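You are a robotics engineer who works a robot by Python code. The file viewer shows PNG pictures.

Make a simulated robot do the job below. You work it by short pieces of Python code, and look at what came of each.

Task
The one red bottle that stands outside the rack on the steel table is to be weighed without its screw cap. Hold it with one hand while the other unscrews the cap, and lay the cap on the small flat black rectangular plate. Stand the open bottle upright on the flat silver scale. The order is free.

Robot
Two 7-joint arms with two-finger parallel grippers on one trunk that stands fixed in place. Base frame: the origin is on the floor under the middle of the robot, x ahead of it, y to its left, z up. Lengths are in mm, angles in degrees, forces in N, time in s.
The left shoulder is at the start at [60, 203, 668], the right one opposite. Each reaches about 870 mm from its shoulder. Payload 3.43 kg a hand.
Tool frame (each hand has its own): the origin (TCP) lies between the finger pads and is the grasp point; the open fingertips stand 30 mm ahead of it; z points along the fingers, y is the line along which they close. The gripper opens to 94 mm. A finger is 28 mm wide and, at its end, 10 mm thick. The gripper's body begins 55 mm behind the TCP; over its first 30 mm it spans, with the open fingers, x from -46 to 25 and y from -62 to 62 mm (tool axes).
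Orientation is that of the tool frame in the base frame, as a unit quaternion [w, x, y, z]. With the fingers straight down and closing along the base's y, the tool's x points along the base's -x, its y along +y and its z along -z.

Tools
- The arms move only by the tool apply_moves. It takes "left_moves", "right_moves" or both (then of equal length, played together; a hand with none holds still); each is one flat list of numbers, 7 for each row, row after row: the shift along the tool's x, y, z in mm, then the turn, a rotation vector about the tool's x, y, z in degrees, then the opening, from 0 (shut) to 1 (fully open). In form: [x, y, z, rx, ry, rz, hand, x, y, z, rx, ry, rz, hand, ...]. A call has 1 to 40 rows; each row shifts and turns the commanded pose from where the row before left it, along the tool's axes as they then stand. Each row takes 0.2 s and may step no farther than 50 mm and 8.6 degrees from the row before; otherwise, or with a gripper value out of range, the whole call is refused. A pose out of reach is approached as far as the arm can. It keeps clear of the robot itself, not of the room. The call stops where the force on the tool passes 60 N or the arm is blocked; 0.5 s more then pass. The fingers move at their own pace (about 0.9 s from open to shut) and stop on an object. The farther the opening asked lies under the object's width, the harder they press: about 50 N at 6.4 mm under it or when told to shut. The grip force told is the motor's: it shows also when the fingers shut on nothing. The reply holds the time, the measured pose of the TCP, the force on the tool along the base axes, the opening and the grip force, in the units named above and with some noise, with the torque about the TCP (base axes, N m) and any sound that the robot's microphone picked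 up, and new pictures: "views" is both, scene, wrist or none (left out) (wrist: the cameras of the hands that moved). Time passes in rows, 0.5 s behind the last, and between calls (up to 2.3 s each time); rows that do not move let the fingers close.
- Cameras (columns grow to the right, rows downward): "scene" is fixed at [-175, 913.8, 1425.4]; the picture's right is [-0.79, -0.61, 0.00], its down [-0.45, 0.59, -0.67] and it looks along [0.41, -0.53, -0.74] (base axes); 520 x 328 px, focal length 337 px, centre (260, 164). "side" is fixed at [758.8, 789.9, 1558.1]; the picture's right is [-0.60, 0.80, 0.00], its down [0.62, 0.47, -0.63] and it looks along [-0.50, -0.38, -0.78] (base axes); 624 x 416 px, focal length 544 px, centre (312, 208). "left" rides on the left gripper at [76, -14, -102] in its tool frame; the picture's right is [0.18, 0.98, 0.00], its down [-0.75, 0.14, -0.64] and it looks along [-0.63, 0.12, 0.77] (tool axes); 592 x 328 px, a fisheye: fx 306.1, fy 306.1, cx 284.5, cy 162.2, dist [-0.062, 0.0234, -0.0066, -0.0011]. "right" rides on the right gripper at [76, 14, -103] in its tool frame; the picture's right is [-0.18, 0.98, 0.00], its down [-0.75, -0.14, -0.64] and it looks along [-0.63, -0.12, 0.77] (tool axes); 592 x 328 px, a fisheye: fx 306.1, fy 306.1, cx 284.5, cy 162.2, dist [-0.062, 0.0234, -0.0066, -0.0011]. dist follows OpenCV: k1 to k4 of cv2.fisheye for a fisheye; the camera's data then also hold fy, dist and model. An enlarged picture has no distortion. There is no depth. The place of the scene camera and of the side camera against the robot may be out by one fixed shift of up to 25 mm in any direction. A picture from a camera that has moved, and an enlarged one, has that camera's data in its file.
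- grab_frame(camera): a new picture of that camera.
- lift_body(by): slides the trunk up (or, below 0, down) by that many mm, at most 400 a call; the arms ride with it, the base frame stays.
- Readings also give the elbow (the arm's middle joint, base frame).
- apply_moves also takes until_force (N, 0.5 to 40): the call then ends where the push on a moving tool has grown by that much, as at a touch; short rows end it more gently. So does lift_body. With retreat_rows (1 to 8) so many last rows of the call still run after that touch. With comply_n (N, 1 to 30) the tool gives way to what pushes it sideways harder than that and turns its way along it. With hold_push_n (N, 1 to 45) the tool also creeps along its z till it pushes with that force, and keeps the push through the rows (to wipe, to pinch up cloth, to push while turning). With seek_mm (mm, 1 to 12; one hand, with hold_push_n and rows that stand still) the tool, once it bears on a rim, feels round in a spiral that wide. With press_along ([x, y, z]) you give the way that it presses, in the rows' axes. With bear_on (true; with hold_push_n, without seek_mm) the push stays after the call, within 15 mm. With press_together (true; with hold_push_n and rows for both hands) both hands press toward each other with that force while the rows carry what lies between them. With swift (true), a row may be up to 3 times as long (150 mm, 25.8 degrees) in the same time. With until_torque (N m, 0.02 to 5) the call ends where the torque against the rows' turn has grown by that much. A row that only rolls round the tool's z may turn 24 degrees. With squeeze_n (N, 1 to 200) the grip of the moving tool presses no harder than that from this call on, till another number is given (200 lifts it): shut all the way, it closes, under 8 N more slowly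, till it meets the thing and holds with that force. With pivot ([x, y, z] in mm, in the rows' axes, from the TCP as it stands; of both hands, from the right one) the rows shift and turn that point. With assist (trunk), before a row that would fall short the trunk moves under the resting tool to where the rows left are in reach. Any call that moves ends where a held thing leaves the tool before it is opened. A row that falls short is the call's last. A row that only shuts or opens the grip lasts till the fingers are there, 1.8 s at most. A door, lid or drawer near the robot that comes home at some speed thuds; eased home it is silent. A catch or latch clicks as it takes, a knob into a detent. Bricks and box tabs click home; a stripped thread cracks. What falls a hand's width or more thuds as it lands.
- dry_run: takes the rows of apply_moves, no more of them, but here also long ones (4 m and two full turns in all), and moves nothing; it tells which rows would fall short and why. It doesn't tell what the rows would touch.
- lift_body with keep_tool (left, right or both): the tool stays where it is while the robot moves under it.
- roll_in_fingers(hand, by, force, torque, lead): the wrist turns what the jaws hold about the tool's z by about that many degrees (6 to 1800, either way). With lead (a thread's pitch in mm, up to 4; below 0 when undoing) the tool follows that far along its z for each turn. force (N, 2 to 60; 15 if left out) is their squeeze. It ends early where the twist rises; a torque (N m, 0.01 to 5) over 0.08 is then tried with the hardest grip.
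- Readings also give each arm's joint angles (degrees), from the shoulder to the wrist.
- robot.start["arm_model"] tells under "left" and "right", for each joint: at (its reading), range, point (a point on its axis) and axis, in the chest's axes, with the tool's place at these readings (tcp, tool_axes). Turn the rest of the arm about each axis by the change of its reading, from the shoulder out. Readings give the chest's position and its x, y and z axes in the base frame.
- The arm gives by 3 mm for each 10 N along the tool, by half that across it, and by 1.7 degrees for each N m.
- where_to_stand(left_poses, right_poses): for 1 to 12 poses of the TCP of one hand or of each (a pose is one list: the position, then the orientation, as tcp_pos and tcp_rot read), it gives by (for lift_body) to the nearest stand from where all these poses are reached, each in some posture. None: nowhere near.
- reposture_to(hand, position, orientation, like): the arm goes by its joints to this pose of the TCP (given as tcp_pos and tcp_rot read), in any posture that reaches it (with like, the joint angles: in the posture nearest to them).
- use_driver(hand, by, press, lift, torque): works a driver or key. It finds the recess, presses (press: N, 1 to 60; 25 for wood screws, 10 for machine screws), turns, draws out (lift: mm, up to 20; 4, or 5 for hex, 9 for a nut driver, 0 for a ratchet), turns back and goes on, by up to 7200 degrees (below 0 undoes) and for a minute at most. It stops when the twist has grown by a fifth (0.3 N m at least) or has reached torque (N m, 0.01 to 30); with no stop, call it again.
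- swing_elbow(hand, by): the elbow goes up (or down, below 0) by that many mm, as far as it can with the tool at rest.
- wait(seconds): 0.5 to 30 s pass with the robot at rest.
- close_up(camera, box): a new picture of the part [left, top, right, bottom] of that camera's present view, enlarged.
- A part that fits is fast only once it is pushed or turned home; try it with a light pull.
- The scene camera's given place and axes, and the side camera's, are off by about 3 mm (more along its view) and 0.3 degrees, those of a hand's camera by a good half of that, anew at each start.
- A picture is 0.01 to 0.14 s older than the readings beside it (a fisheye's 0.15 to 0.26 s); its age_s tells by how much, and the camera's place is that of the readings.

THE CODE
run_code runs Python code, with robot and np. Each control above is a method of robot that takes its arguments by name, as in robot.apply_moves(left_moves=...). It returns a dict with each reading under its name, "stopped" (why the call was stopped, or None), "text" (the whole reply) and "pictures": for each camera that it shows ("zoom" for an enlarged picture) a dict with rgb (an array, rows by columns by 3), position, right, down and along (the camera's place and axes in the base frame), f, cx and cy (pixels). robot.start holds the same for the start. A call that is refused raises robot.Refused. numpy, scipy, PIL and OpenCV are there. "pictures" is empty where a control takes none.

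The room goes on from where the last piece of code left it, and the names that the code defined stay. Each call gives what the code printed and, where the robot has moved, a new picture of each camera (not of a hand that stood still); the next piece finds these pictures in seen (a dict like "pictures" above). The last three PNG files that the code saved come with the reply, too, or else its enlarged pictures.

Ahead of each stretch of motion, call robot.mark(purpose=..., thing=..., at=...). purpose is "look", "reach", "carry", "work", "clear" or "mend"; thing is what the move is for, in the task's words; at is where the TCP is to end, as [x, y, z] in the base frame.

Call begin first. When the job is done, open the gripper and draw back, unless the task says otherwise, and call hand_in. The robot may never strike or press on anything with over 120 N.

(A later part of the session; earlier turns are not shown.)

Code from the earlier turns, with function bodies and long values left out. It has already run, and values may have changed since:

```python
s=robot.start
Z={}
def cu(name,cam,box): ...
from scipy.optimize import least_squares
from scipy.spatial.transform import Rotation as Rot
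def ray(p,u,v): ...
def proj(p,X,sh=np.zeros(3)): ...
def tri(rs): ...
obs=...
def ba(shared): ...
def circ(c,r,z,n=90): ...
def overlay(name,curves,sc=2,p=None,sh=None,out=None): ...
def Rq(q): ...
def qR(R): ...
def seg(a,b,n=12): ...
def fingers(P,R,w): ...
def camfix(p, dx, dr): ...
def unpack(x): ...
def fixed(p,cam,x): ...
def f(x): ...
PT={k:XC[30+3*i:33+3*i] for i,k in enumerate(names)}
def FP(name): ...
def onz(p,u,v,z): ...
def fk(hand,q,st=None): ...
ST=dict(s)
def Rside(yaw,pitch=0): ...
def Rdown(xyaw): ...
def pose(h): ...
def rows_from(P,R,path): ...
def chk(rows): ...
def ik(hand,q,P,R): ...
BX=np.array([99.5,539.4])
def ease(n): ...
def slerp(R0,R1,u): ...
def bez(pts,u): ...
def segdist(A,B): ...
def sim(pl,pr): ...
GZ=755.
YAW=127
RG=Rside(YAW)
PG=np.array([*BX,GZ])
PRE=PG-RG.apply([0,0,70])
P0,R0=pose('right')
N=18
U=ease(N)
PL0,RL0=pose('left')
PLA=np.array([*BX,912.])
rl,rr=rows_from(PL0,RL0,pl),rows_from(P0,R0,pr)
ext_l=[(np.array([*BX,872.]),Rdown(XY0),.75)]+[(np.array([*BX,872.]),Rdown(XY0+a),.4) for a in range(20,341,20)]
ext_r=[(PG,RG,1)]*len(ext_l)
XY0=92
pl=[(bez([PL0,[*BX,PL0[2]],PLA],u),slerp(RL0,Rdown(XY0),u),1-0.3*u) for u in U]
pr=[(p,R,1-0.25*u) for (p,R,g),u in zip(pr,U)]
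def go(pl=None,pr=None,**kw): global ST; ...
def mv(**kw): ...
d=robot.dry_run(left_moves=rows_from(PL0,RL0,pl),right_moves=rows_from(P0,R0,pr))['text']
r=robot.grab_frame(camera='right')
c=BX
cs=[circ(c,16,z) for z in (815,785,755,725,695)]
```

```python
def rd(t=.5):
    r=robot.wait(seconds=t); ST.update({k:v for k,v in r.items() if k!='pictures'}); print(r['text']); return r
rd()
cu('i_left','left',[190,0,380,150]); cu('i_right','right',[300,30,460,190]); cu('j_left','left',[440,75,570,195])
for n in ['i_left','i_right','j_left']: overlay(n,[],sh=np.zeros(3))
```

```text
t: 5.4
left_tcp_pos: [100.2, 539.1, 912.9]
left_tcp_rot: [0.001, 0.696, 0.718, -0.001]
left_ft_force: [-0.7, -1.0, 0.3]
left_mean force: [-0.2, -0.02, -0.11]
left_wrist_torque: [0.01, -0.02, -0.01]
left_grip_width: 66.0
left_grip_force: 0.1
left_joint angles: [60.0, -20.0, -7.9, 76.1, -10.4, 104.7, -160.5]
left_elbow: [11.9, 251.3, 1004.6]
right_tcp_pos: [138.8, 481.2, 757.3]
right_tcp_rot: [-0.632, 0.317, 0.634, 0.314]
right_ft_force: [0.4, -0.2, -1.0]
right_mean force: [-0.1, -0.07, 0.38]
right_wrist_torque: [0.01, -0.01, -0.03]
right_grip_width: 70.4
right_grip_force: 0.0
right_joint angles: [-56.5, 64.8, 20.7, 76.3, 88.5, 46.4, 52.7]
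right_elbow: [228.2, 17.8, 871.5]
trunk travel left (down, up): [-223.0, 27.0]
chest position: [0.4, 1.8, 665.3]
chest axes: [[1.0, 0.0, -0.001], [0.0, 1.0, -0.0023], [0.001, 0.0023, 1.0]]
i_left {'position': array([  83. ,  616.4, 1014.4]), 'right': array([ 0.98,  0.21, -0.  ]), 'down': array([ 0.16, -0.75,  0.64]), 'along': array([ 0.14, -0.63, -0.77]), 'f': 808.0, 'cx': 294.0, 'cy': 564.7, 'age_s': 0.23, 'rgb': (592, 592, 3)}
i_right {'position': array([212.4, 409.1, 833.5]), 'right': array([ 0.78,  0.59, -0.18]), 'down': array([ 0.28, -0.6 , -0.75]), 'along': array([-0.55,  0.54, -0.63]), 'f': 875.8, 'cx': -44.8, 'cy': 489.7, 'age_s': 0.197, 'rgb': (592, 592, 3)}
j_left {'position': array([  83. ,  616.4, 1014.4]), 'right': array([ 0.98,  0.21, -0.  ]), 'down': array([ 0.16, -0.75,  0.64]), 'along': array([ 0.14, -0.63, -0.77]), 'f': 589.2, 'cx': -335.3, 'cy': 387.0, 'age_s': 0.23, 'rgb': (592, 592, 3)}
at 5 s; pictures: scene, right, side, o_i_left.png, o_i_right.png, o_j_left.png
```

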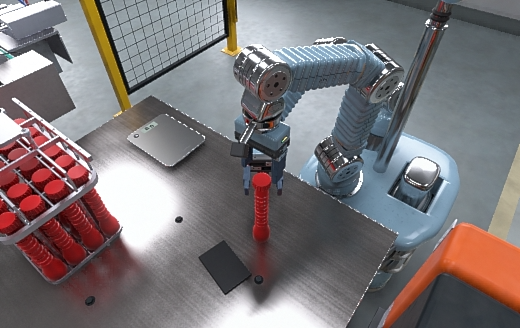

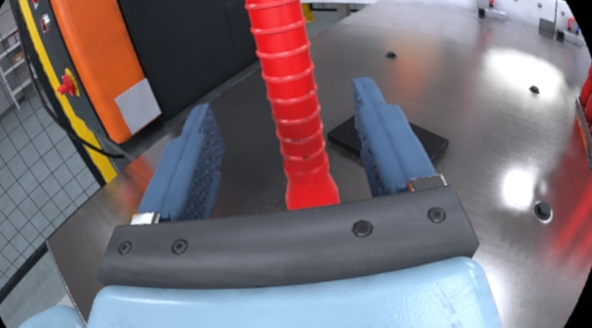

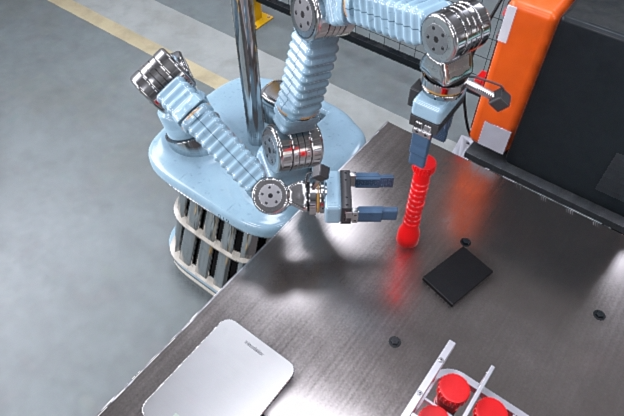

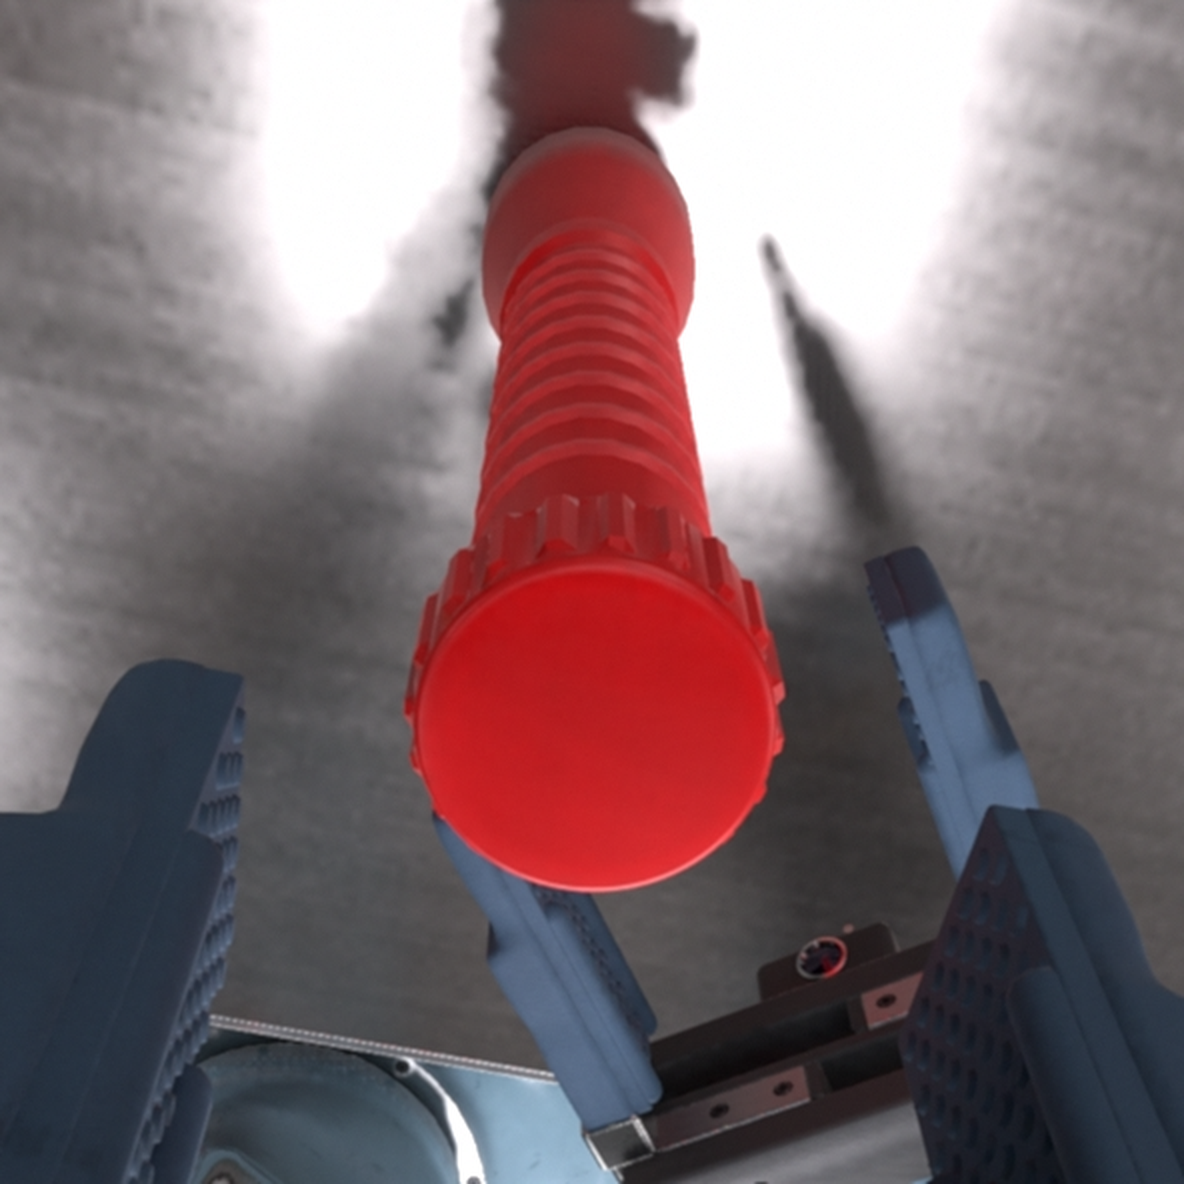

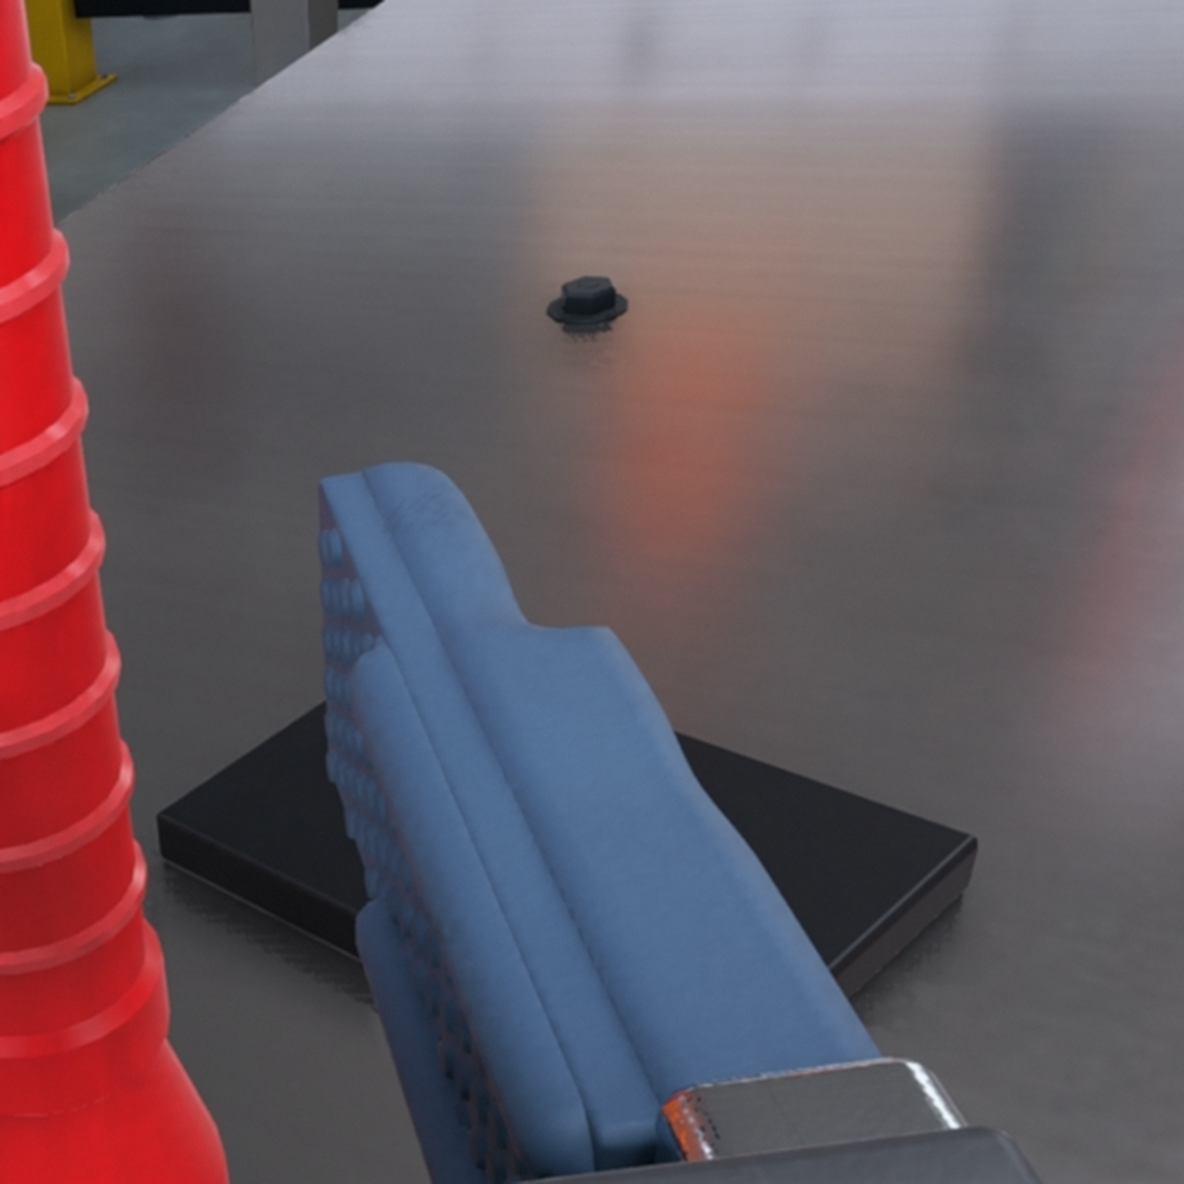

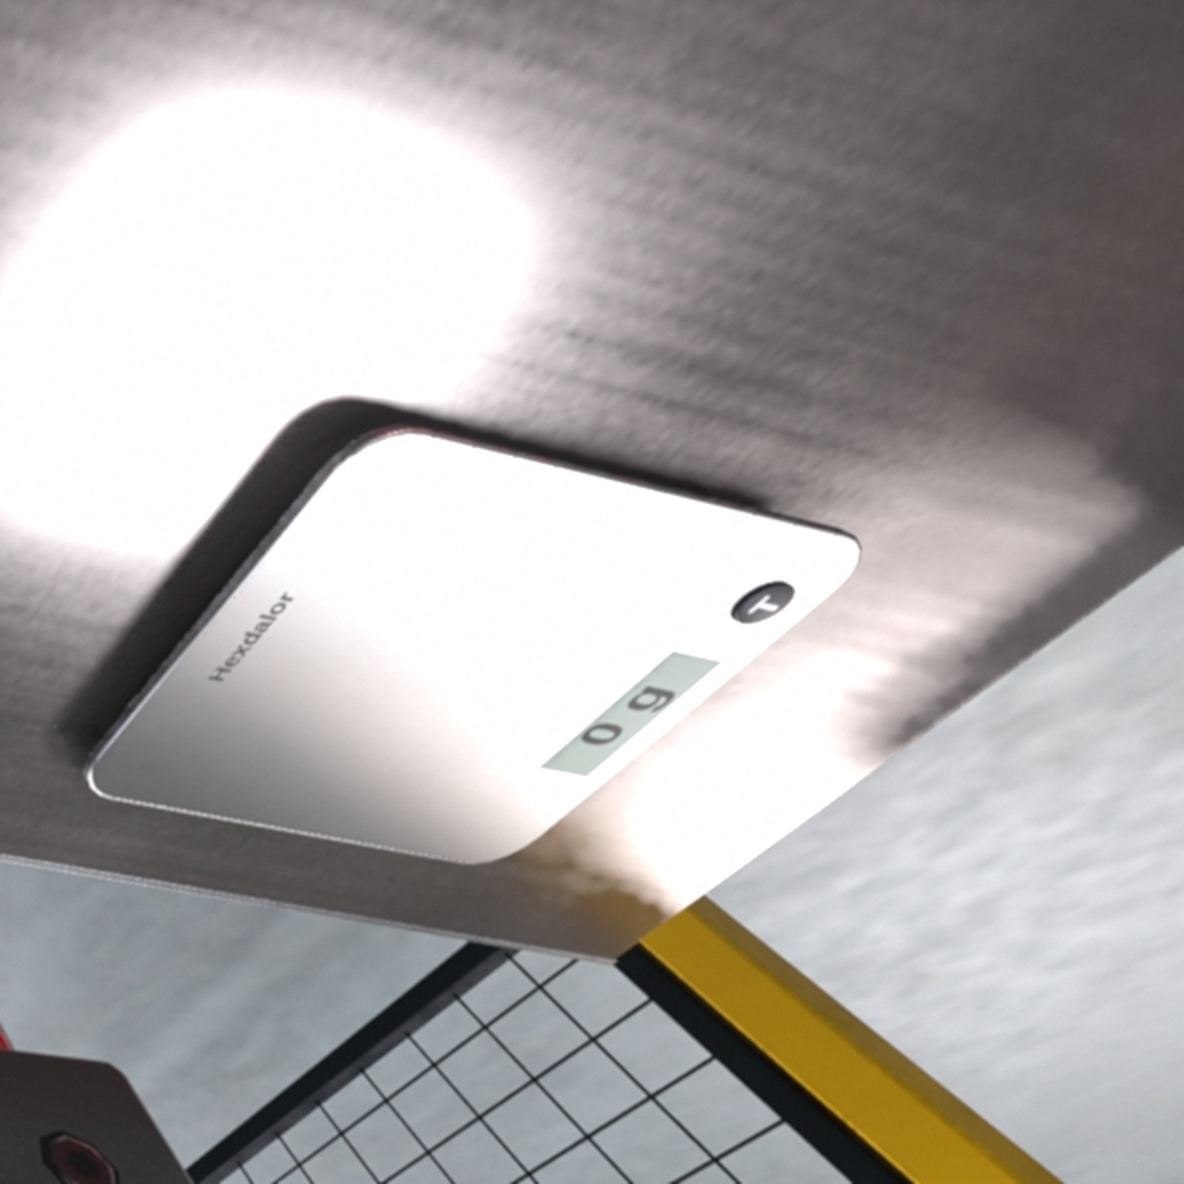

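```python
TC={}
for h,n in (('left','f_left'),('right','g_right')):
    p=FP(n); R=Rq(s[h+'_tcp_rot']).inv()
    TC[h]=dict(position=R.apply(p['position']-s[h+'_tcp_pos']),right=R.apply(p['right']),down=R.apply(p['down']),along=R.apply(p['along']))
    print(h,TC[h])
def TP(name): q=dict(Z[name]); q.update(TC[name.split('_')[1]]); return q
for sx,sy,uv in [(1,-1,(243,677)),(1,1,(990,806)),(-1,1,(899,1045))]:
    print(uv,2*proj(TP('i_left'),[sx*13.5,sy*(33+.83),29.82]))
for sx,sy,uv in [(1,-1,(233,599)),(1,1,(810,497)),(-1,-1,(300,772))]:
    print(uv,2*proj(TP('h_right'),[sx*13.5,sy*(35.2+.83),29.82]))
PL,RL=pose('left')
for zt in (853,855.5,858):
    print('cap in left tool',zt,[onz(TP('i_left'),u/2,v/2,PL[2]-zt) for u,v in [(596,724)]], np.linalg.norm(onz(TP('i_left'),414/2,724/2,PL[2]-zt)-onz(TP('i_left'),778/2,724/2,PL[2]-zt)))
cu('h_right','right',[170,0,420,230])
def redmask(p):
    a=p['rgb'].astype(int); return (a[...,0]-np.maximum(a[...,1],a[...,2])>60)
p=TP('h_right'); m=redmask(p); E=[]
for v in range(5,400,3):
    xs=np.where(m[v,100:400])[0]+100; E.append((xs.min(),v+.5,-1)); E.append((xs.max()+1,v+.5,1))
def fe(x):
    out=[]
    for u,v,sg in E:
        o,d=ray(p,u,v); n=np.array([d[2],-d[1]]); n/=np.linalg.norm(n); out.append(n@(o[1:]-x[:2])-sg*15.2)
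    return out
q=least_squares(fe,[0,70],loss='soft_l1',f_scale=.2); print('body in right tool y,z',q.x,np.median(np.abs(q.fun)))
PR,RR=pose('right'); print('pred',RR.inv().apply(np.array([*BX,GZ])-PR))
for k,n,uv in [('B','i_right',(158,817)),('D','i_right',(977,839)),('T','j_left',(764,603)),('d1','j_left',(720,661)),('d3','j_left',(542,768))]:
    print(k,PT[k],tri([ray(FP(n),uv[0]/2,uv[1]/2)]+[ray(FP(a),*b) for a,b in obs[k].items()]))
print('cap',tri([ray(FP('i_left'),298,362)]+[ray(FP(a),*b) for a,b in obs['cap'].items()]))
```

```text
left {'position': array([  77.63,  -15.77, -102.4 ]), 'right': array([ 0.18,  0.98, -0.  ]), 'down': array([-0.75,  0.14, -0.64]), 'along': array([-0.63,  0.12,  0.77])}
right {'position': array([  78.36,   14.08, -103.37]), 'right': array([-0.18,  0.98, -0.  ]), 'down': array([-0.75, -0.14, -0.64]), 'along': array([-0.63, -0.12,  0.77])}
(243, 677) [243.19 674.59]
(990, 806) [989.81 802.41]
(899, 1045) [ 899.64 1035.64]
(233, 599) [233.92 600.22]
(810, 497) [812.35 499.85]
(300, 772) [300.07 769.29]
cap in left tool 853 [array([ 0.18, -0.09, 59.9 ])] 39.439520727241025
cap in left tool 855.5 [array([ 1.37, -0.33, 57.4 ])] 38.83202837286549
cap in left tool 858 [array([ 2.56, -0.57, 54.9 ])] 38.224536018489964
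h_right {'position': array([212.4, 409.1, 833.5]), 'right': array([ 0.78,  0.59, -0.18]), 'down': array([ 0.28, -0.6 , -0.75]), 'along': array([-0.55,  0.54, -0.63]), 'f': 591.3, 'cx': 266.6, 'cy': 417.7, 'age_s': 0.197, 'rgb': (592, 592, 3)}
body in right tool y,z [ 3.35 69.64] 0.2755262107751495
pred [-1.98  3.66 70.14]
B [ 50.24 640.94 630.08] (array([ 50.74, 641.49, 630.21]), [np.float64(2.1), np.float64(0.3), np.float64(0.8), np.float64(2.5)])
D [183.74 687.93 630.47] (array([183.98, 688.14, 631.35]), [np.float64(1.2), np.float64(1.2), np.float64(0.4), np.float64(0.4)])
T [656.15 504.21 640.66] (array([656.17, 504.63, 638.58]), [np.float64(3.1), np.float64(1.7), np.float64(1.6)])
d1 [668.41 478.73 639.28] (array([668.11, 479.12, 637.32]), [np.float64(3.7), np.float64(3.0), np.float64(0.9)])
d3 [643.28 419.75 638.64] (array([643.48, 419.77, 637.  ]), [np.float64(1.5), np.float64(0.4), np.float64(0.9), np.float64(0.6)])
cap (array([ 99.17, 539.95, 855.15]), [np.float64(2.5), np.float64(0.9), np.float64(1.0), np.float64(0.9)])
at 5 s; pictures: h_right.png
```

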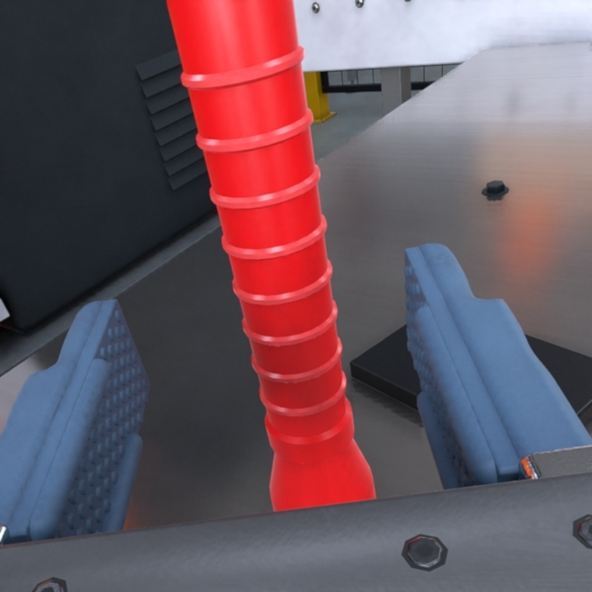

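```python
def lin(n,d,g0,g1=None,rot=(0,0,0)):
    g1=g0 if g1 is None else g1
    u=ease(n); du=np.diff(np.r_[0,u]); out=[]
    for a,b in zip(du,u): out+=list(np.array(d,float)*a)+list(np.array(rot,float)*a)+[g0+(g1-g0)*b]
    return [float(v) for v in out]
robot.mark(purpose='reach',thing='red bottle',at=[99.3,539.1,757.3])
r=mv(left_moves=lin(7,[0.8,-0.3,41.2],.7,.62),right_moves=lin(7,[0,3.2,69.7],.75,.55))
if not r['stopped']:
    r=mv(right_moves=[0,0,0,0,0,0,0.0]*3)
    cu('m_left','left',[190,30,380,190]); cu('m_side','side',[370,120,470,220]); cu('m_scene','scene',[225,150,300,225])
```

```text
t: 7.2
left_tcp_pos: [97.5, 540.5, 871.0]
left_tcp_rot: [0.001, 0.696, 0.718, 0.003]
left_ft_force: [-0.5, 0.5, 0.5]
left_wrist_torque: [-0.02, 0.03, 0.02]
left_grip_width: 60.1
left_grip_force: 0.0
left_joint angles: [61.2, -22.4, -8.5, 86.5, -9.9, 96.3, -160.7]
left_elbow: [7.6, 240.4, 1004.3]
right_tcp_pos: [100.6, 537.3, 757.6]
right_tcp_rot: [-0.633, 0.312, 0.634, 0.315]
right_ft_force: [1.2, -0.5, 1.1]
right_wrist_torque: [0.0, -0.05, 0.06]
right_grip_width: 53.2
right_grip_force: 0.1
right_joint angles: [-64.1, 73.1, 20.4, 60.9, 86.0, 43.4, 59.9]
right_elbow: [199.8, 66.5, 837.1]
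left joints allow a turn about the tool's z of: [50.0, -360.0]
right joints allow a turn about the tool's z of: [110.0, -230.0]
trunk travel left (down, up): [-223.0, 27.0]
chest position: [-0.1, 0.7, 667.2]
chest axes: [[1.0, 0.0, -0.0008], [0.0, 1.0, -0.0025], [0.0008, 0.0025, 1.0]]
t: 8.4
left_tcp_pos: [97.5, 540.5, 871.1]
left_tcp_rot: [0.001, 0.696, 0.718, 0.003]
left_ft_force: [-0.6, 0.1, -0.7]
left_mean force: [-0.09, 0.11, 0.23]
left_wrist_torque: [0.02, -0.01, -0.01]
left_grip_width: 60.1
left_grip_force: 0.1
left_joint angles: [61.2, -22.4, -8.5, 86.5, -9.9, 96.3, -160.7]
left_elbow: [8.9, 237.3, 1009.5]
right_tcp_pos: [100.8, 537.4, 758.1]
right_tcp_rot: [0.634, -0.315, -0.633, -0.314]
right_ft_force: [-0.2, 0.1, 1.6]
right_mean force: [-0.24, 0.06, 0.77]
right_wrist_torque: [0.02, 0.01, 0.0]
right_grip_width: 30.9
right_grip_force: 49.5
right_joint angles: [-64.1, 73.1, 20.4, 60.8, 85.9, 43.4, 60.1]
right_elbow: [199.8, 66.5, 837.1]
right joints allow a turn about the tool's z of: [110.0, -230.0]
trunk travel left (down, up): [-223.0, 27.0]
chest position: [-0.2, 0.6, 667.2]
chest axes: [[1.0, 0.0, -0.0008], [0.0, 1.0, -0.0024], [0.0008, 0.0024, 1.0]]
m_left {'position': array([ 80.7, 614.5, 973.1]), 'right': array([0.98, 0.21, 0.01]), 'down': array([ 0.16, -0.75,  0.64]), 'along': array([ 0.14, -0.63, -0.77]), 'f': 845.1, 'cx': 294.3, 'cy': 461.9, 'age_s': 0.228, 'rgb': (592, 592, 3)}
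m_side {'position': array([ 758.8,  789.9, 1558.1]), 'right': array([-0.6,  0.8,  0. ]), 'down': array([ 0.62,  0.47, -0.63]), 'along': array([-0.5 , -0.38, -0.78]), 'f': 2264.6, 'cx': -137.3, 'cy': 366.1, 'age_s': 0.123, 'rgb': (416, 624, 3)}
m_scene {'position': array([-175. ,  913.8, 1425.4]), 'right': array([-0.79, -0.61,  0.  ]), 'down': array([-0.45,  0.59, -0.67]), 'along': array([ 0.41, -0.53, -0.74]), 'f': 1473.7, 'cx': 249.1, 'cy': 61.2, 'age_s': 0.121, 'rgb': (328, 520, 3)}
at 8 s; pictures: scene, right, left, side, m_left.png, m_side.png, m_scene.png
```

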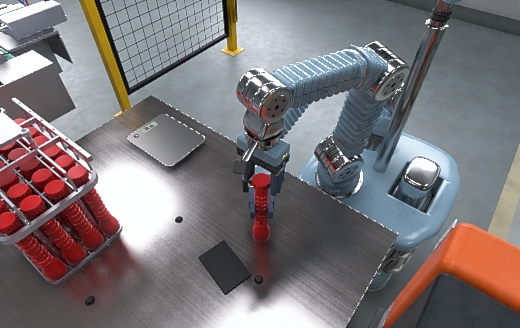

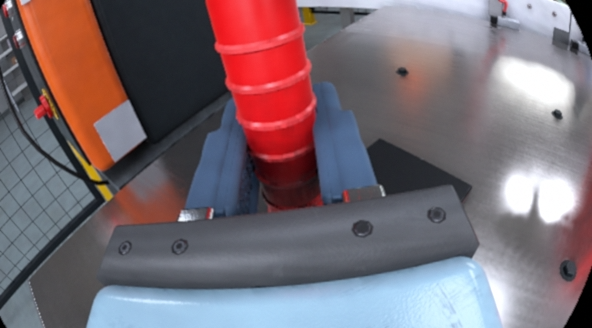

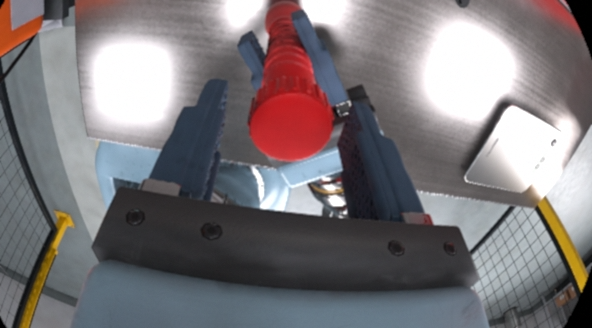

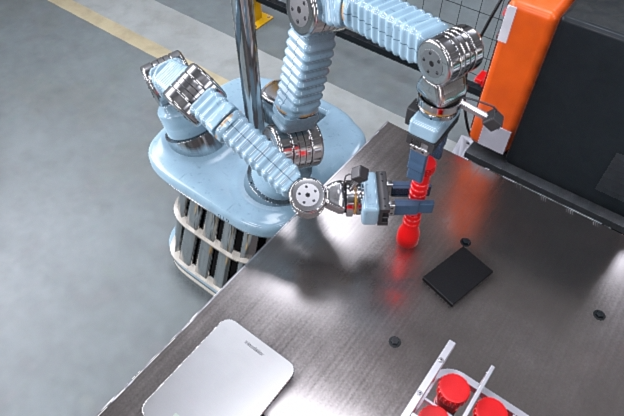

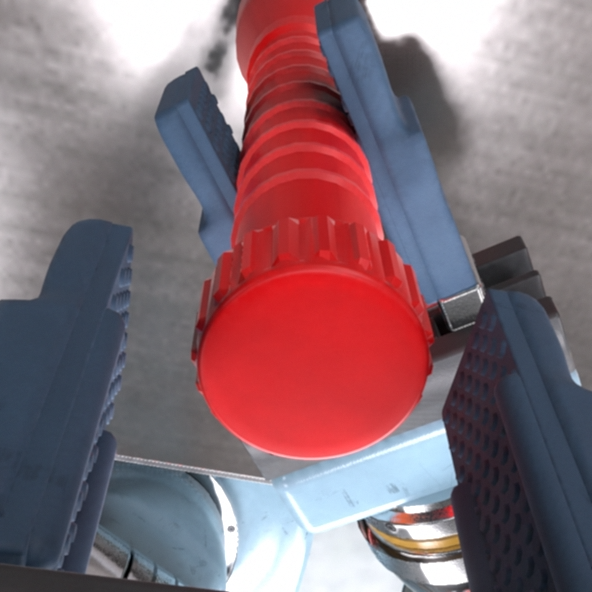

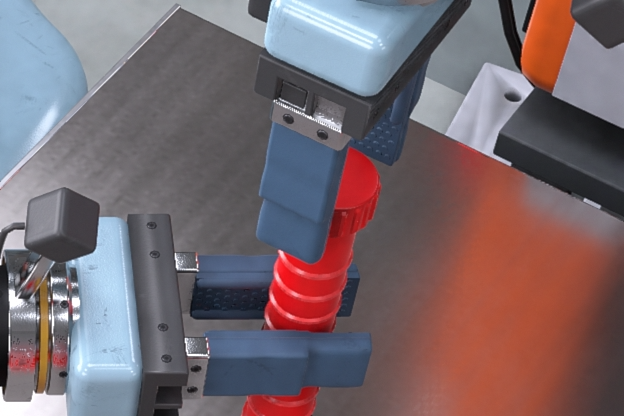

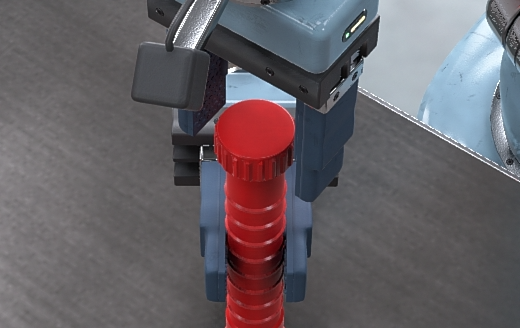

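```python
cu('m_left','left',[190,30,380,190]); cu('m_scene','scene',[235,160,290,215]); cu('m_side','side',[390,130,460,200])
def capfit(name,guess,a0=10,a1=170,r=19.55):
    p=TP(name); m=redmask(p).astype(np.float32); c0=proj(p,guess); E=[]
    from scipy.ndimage import map_coordinates
    for a in np.radians(np.arange(a0,a1,2.)):
        t=np.arange(20,220,.25); v=map_coordinates(m,[c0[1]+t*np.sin(a)-.5,c0[0]+t*np.cos(a)-.5],order=1); k=np.argmax(v<.5); E.append(c0+t[k]*np.array([np.cos(a),np.sin(a)]))
    def fe(x): return [np.linalg.norm(onz(p,u,v,x[2])[:2]-x[:2])-r for u,v in E]
    q=least_squares(fe,guess,loss='soft_l1',f_scale=.1); return q.x,np.median(np.abs(q.fun))
for r_ in (19.2,19.55,19.9): print(r_,capfit('m_left',[0,2,16],25,155,r_),capfit('i_left',[0,0,58],35,145,r_))
for z in (14,16,18):
    a,b=onz(TP('m_left'),198,357,z),onz(TP('m_left'),429,362,z); print(z,(a+b)/2,np.linalg.norm(a-b),onz(TP('m_left'),313,265,z),onz(TP('m_left'),313,459,z))
cs=[circ(BX,19.5,855.3),circ(BX,20,839)]+fingers(*pose('left'),ST['left_grip_width']+1.6)
for n in ['m_scene','m_side','m_left']: overlay(n,cs,p=FP(n),sh=np.zeros(3))
```

```text
m_left {'position': array([ 80.7, 614.5, 973.1]), 'right': array([0.98, 0.21, 0.01]), 'down': array([ 0.16, -0.75,  0.64]), 'along': array([ 0.14, -0.63, -0.77]), 'f': 845.1, 'cx': 294.3, 'cy': 461.9, 'age_s': 0.228, 'rgb': (592, 592, 3)}
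m_scene {'position': array([-175. ,  913.8, 1425.4]), 'right': array([-0.79, -0.61,  0.  ]), 'down': array([-0.45,  0.59, -0.67]), 'along': array([ 0.41, -0.53, -0.74]), 'f': 2009.6, 'cx': 245.1, 'cy': 23.9, 'age_s': 0.121, 'rgb': (328, 520, 3)}
m_side {'position': array([ 758.8,  789.9, 1558.1]), 'right': array([-0.6,  0.8,  0. ]), 'down': array([ 0.62,  0.47, -0.63]), 'along': array([-0.5 , -0.38, -0.78]), 'f': 3235.2, 'cx': -359.5, 'cy': 463.5, 'age_s': 0.123, 'rgb': (416, 624, 3)}
19.2 (array([ 4.84,  0.85, 10.13]), np.float64(0.06192840966743063)) (array([ 2.05, -0.46, 53.51]), np.float64(0.04100027172354359))
19.55 (array([ 3.52,  1.15, 12.18]), np.float64(0.06310777547539459)) (array([ 0.67, -0.18, 56.35]), np.float64(0.041728206428096826))
19.9 (array([ 2.2 ,  1.45, 14.22]), np.float64(0.06428931058729859)) (array([-0.7 ,  0.09, 59.19]), np.float64(0.04245569682252892))
14 [ 3.57  1.54 14.  ] 37.751781615226825 [20.07 -1.92 14.  ] [-17.2    5.58  14.  ]
16 [ 2.29  1.83 16.  ] 38.400412039725865 [19.08 -1.68 16.  ] [-18.83   5.95  16.  ]
18 [ 1.02  2.13 18.  ] 39.0490424642249 [18.09 -1.44 18.  ] [-20.46   6.32  18.  ]
at 8 s; pictures: o_m_scene.png, o_m_side.png, o_m_left.png
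```

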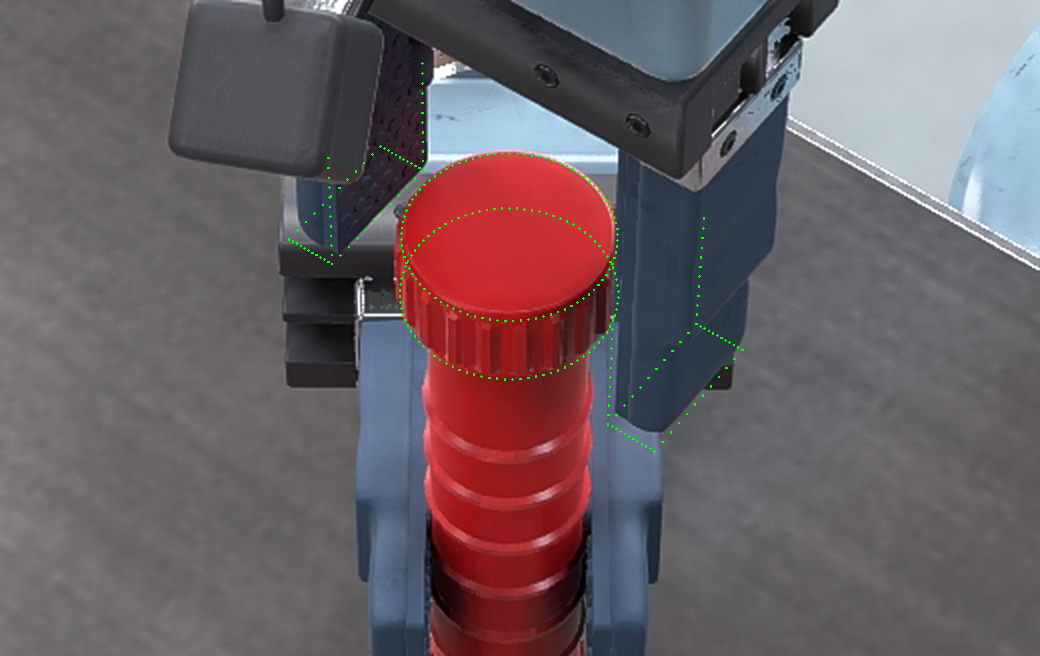

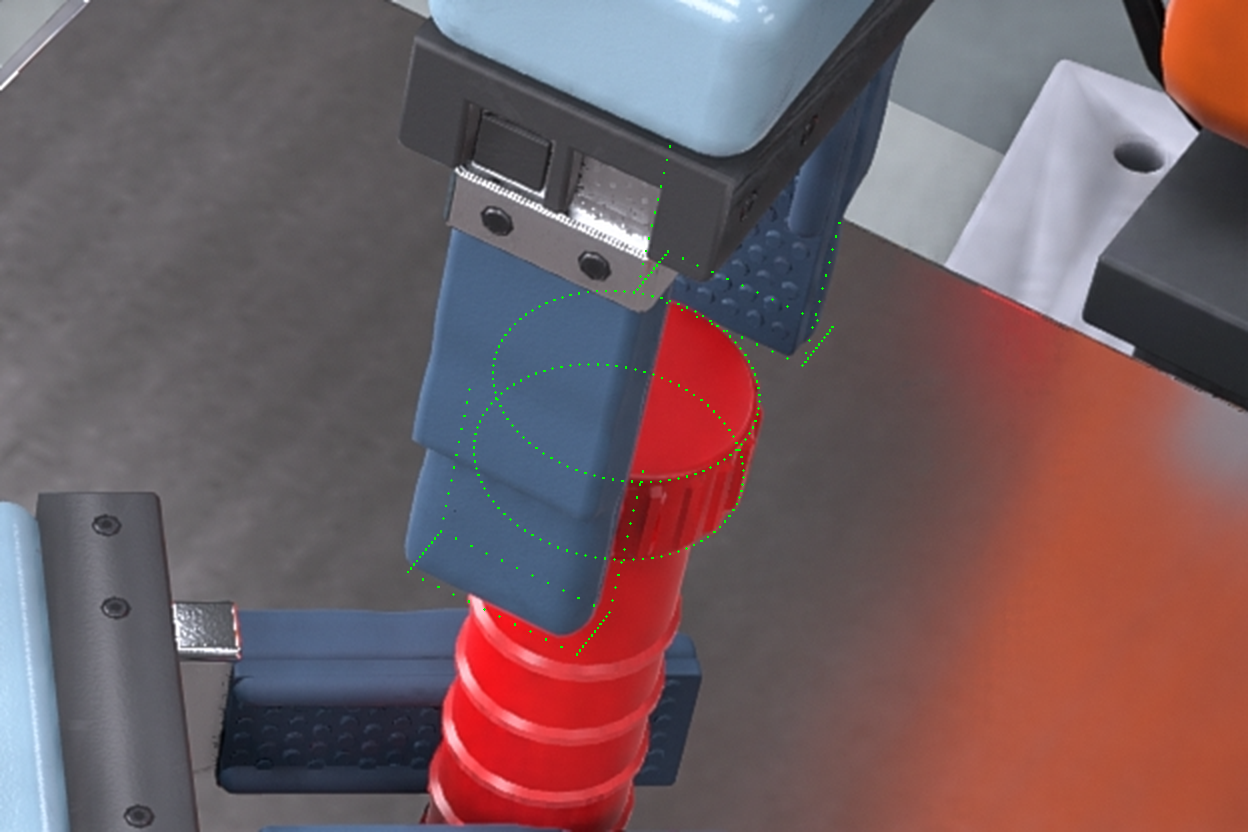

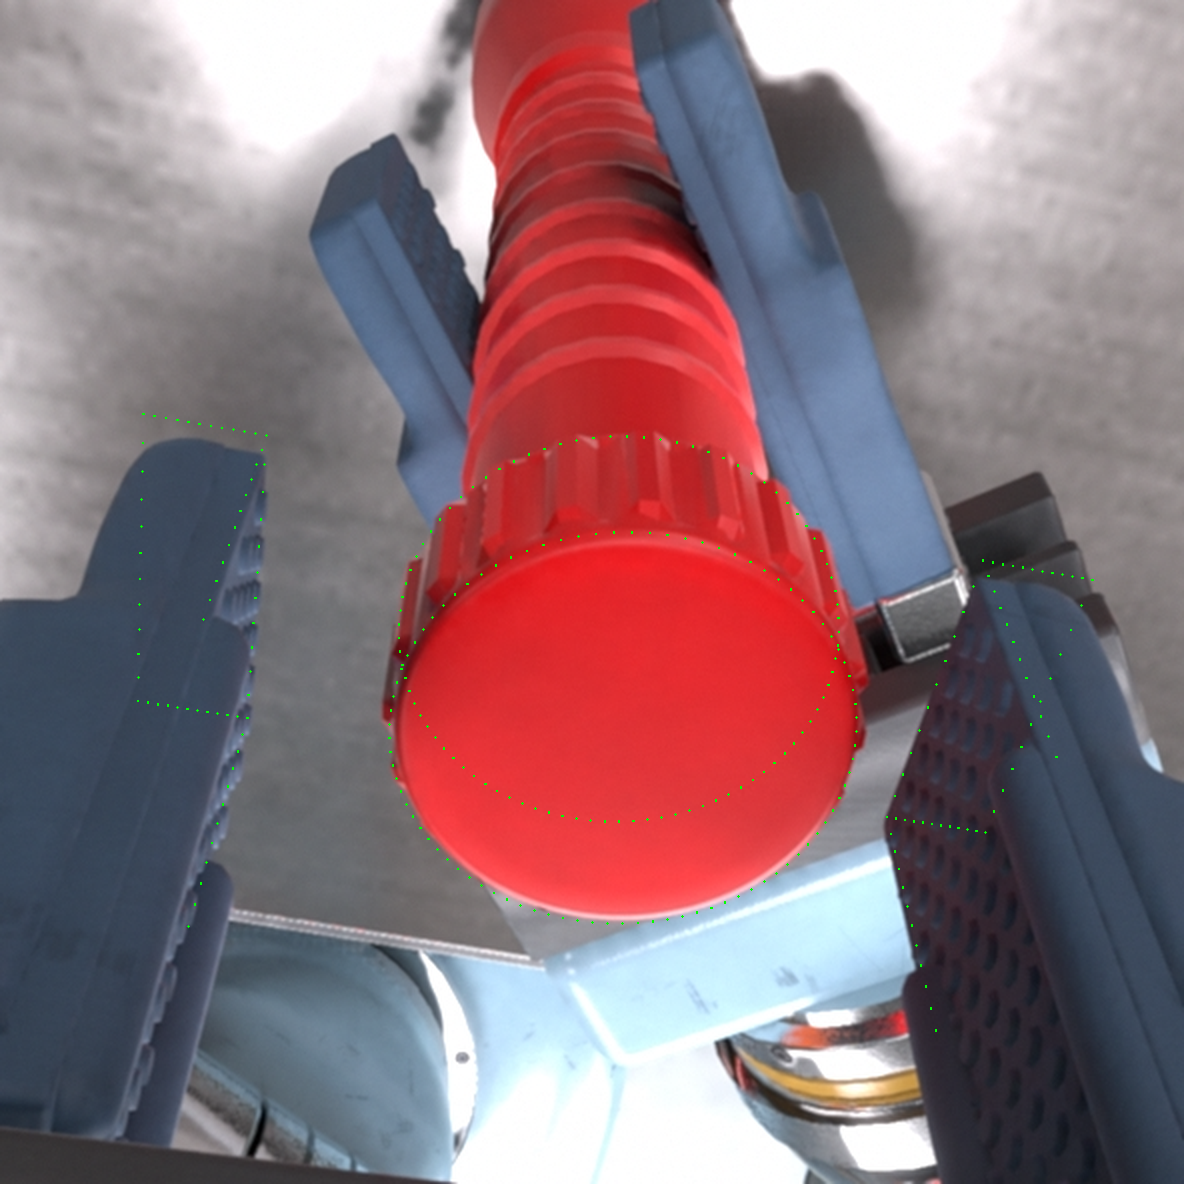

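```python
robot.mark(purpose='reach',thing='screw cap',at=[99.5,540.0,871.0])
r=mv(left_moves=[0.6,1.7,0,0,0,0,0.55]+[0,0,0,0,0,0,0.0]*3)
ok=(not r['stopped']) and 35<r['left_grip_width']<43 and np.linalg.norm(r['left_mean force'])<10
print('ok',ok)
if ok:
    robot.mark(purpose='work',thing='screw cap',at=[99.5,540.0,874.0])
    rows=[]
    for a in (4,8,12,14,14,8): rows+=[0,0,0,0,0,-float(a),0.0]
    r=mv(left_moves=rows)
    cu('m_left','left',[190,30,380,190]); cu('m_scene','scene',[225,150,300,245]); cu('m_side','side',[370,120,470,250])
```

```text
t: 9.5
left_tcp_pos: [99.2, 541.0, 871.4]
left_tcp_rot: [0.001, 0.695, 0.719, 0.001]
left_ft_force: [-0.3, -0.9, -0.8]
left_mean force: [-0.12, -0.83, -0.08]
left_wrist_torque: [-0.02, 0.0, -0.01]
left_grip_width: 37.7
left_grip_force: 50.2
left_joint angles: [61.1, -22.0, -8.3, 86.3, -10.0, 96.4, -160.3]
left_elbow: [10.0, 243.0, 1007.2]
right_tcp_pos: [100.9, 537.5, 758.1]
right_tcp_rot: [-0.634, 0.314, 0.634, 0.314]
right_ft_force: [0.9, 0.3, 3.1]
right_mean force: [0.1, 0.4, 2.41]
right_wrist_torque: [-0.02, 0.03, 0.02]
right_grip_width: 30.9
right_grip_force: 50.3
right_joint angles: [-64.1, 73.1, 20.3, 60.7, 85.9, 43.4, 60.3]
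right_elbow: [196.1, 66.7, 837.9]
left joints allow a turn about the tool's z of: [50.0, -360.0]
trunk travel left (down, up): [-223.0, 27.0]
chest position: [-0.2, 0.6, 667.2]
chest axes: [[1.0, 0.0, -0.0008], [0.0, 1.0, -0.0024], [0.0008, 0.0024, 1.0]]
ok True
t: 11.1
left_tcp_pos: [99.3, 540.6, 871.9]
left_tcp_rot: [0.001, 0.241, 0.971, -0.001]
left_ft_force: [-0.9, -1.9, -0.5]
left_wrist_torque: [-0.08, 0.1, -0.06]
left_grip_width: 37.7
left_grip_force: 49.6
left_joint angles: [75.5, -21.5, -1.0, 86.1, -4.9, 95.9, -105.8]
left_elbow: [34.4, 232.4, 1009.6]
right_tcp_pos: [100.9, 537.7, 758.1]
right_tcp_rot: [-0.633, 0.315, 0.634, 0.313]
right_ft_force: [0.3, 2.4, 2.9]
right_wrist_torque: [-0.11, 0.04, 0.04]
right_grip_width: 30.0
right_grip_force: 49.7
right_joint angles: [-64.2, 73.1, 20.2, 60.5, 85.6, 43.5, 60.8]
right_elbow: [196.1, 66.7, 837.9]
left joints allow a turn about the tool's z of: [110.0, -300.0]
trunk travel left (down, up): [-223.0, 27.0]
chest position: [-0.1, 0.6, 666.9]
chest axes: [[1.0, 0.0, -0.0009], [0.0, 1.0, -0.0024], [0.0009, 0.0024, 1.0]]
m_left {'position': array([ 26.5, 563.2, 974.9]), 'right': array([ 0.3 ,  0.95, -0.  ]), 'down': array([ 0.73, -0.23,  0.64]), 'along': array([ 0.61, -0.19, -0.77]), 'f': 845.1, 'cx': 294.3, 'cy': 461.9, 'age_s': 0.254, 'rgb': (592, 592, 3)}
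m_scene {'position': array([-175. ,  913.8, 1425.4]), 'right': array([-0.79, -0.61,  0.  ]), 'down': array([-0.45,  0.59, -0.67]), 'along': array([ 0.41, -0.53, -0.74]), 'f': 1163.5, 'cx': 251.4, 'cy': 48.3, 'age_s': 0.08, 'rgb': (328, 520, 3)}
m_side {'position': array([ 758.8,  789.9, 1558.1]), 'right': array([-0.6,  0.8,  0. ]), 'down': array([ 0.62,  0.47, -0.63]), 'along': array([-0.5 , -0.38, -0.78]), 'f': 1742.0, 'cx': -33.6, 'cy': 281.6, 'age_s': 0.082, 'rgb': (416, 624, 3)}
at 11 s; pictures: scene, right, left, side, m_left.png, m_scene.png, m_side.png
```

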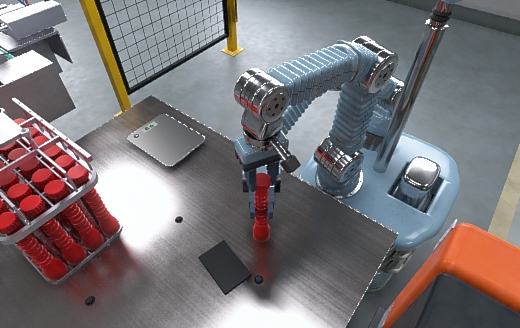

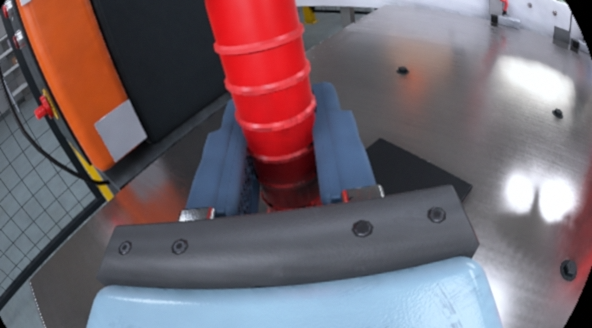

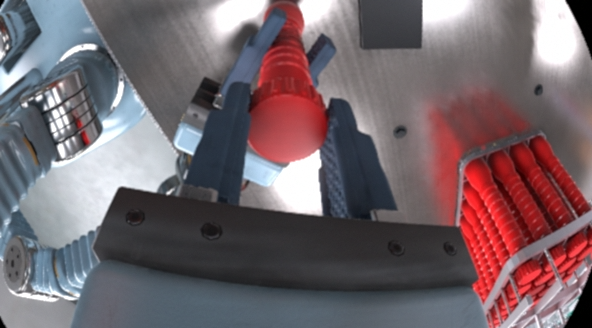

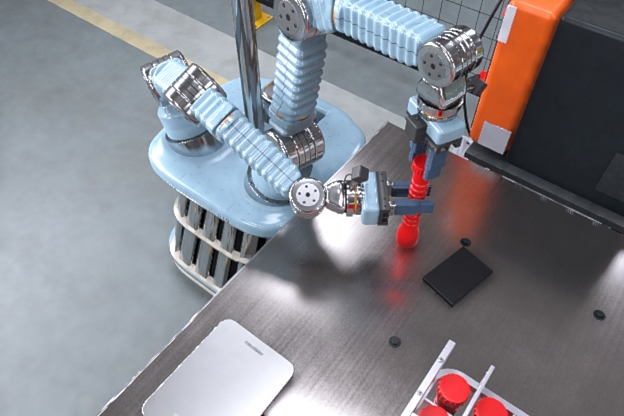

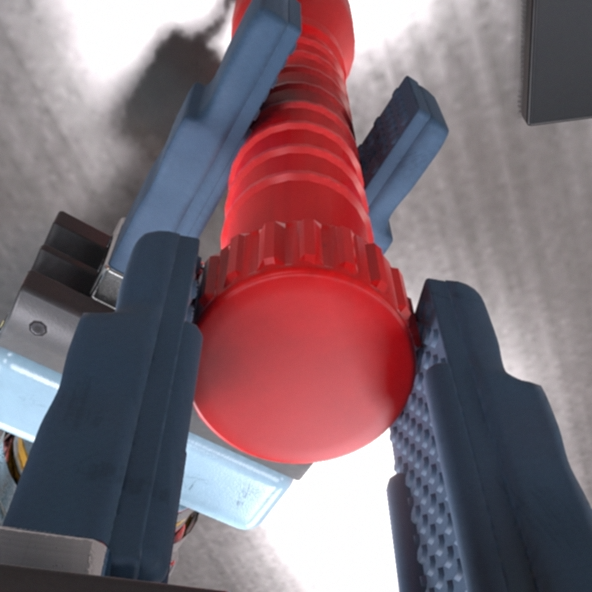

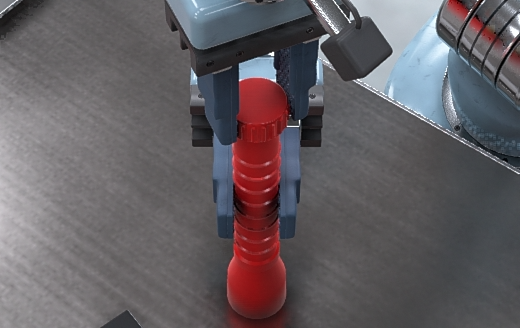

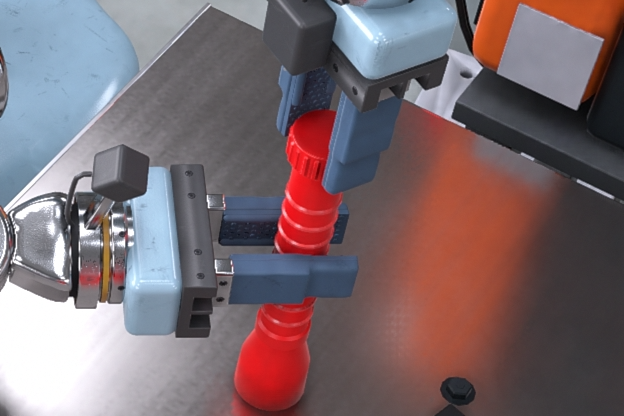

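```python
rows=[]
for a in [8,14]+[18]*13+[14,8]: rows+=[0,0,0,0,0,-float(a),0.0]
d=robot.dry_run(left_moves=rows)['text']; print(d)
if 'every row' in d:
    robot.mark(purpose='work',thing='screw cap',at=[99.5,540.0,876.0])
    r=mv(left_moves=rows,hold_push_n=3,press_along=[0,0,-1])
    cu('m_left','left',[190,30,380,190]); cu('m_scene','scene',[225,150,300,245]); cu('m_side','side',[370,120,470,250])
```

```text
every row is in reach
t: 15.1
left_tcp_pos: [98.8, 541.6, 873.8]
left_tcp_rot: [0.003, 0.82, 0.573, -0.001]
left_ft_force: [-0.8, -1.6, -1.3]
left_wrist_torque: [-0.05, -0.03, -0.05]
left_grip_width: 37.7
left_grip_force: 49.7
left_joint angles: [130.6, -26.3, 24.1, 85.5, 16.4, 98.9, 148.3]
left_elbow: [151.4, 236.4, 997.7]
right_tcp_pos: [100.7, 539.0, 759.4]
right_tcp_rot: [0.634, -0.314, -0.634, -0.314]
right_ft_force: [-0.6, 1.9, 3.5]
right_wrist_torque: [-0.04, 0.02, 0.04]
right_grip_width: 30.0
right_grip_force: 49.9
right_joint angles: [-64.2, 73.2, 20.3, 60.5, 85.7, 43.5, 60.6]
right_elbow: [196.1, 66.7, 837.9]
left joints allow a turn about the tool's z of: [360.0, -20.0]
trunk travel left (down, up): [-223.0, 27.0]
chest position: [0.1, 0.7, 666.9]
chest axes: [[1.0, 0.0, -0.0011], [0.0, 1.0, -0.0025], [0.0011, 0.0025, 1.0]]
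m_left {'position': array([113.4, 617.6, 976.9]), 'right': array([ 0.99, -0.17,  0.  ]), 'down': array([-0.13, -0.75,  0.65]), 'along': array([-0.11, -0.64, -0.76]), 'f': 845.1, 'cx': 294.3, 'cy': 461.9, 'age_s': 0.259, 'rgb': (592, 592, 3)}
m_scene {'position': array([-175. ,  913.8, 1425.4]), 'right': array([-0.79, -0.61,  0.  ]), 'down': array([-0.45,  0.59, -0.67]), 'along': array([ 0.41, -0.53, -0.74]), 'f': 1163.5, 'cx': 251.4, 'cy': 48.3, 'age_s': 0.085, 'rgb': (328, 520, 3)}
m_side {'position': array([ 758.8,  789.9, 1558.1]), 'right': array([-0.6,  0.8,  0. ]), 'down': array([ 0.62,  0.47, -0.63]), 'along': array([-0.5 , -0.38, -0.78]), 'f': 1742.0, 'cx': -33.6, 'cy': 281.6, 'age_s': 0.087, 'rgb': (416, 624, 3)}
at 15 s; pictures: scene, right, left, side, m_left.png, m_scene.png, m_side.png
```

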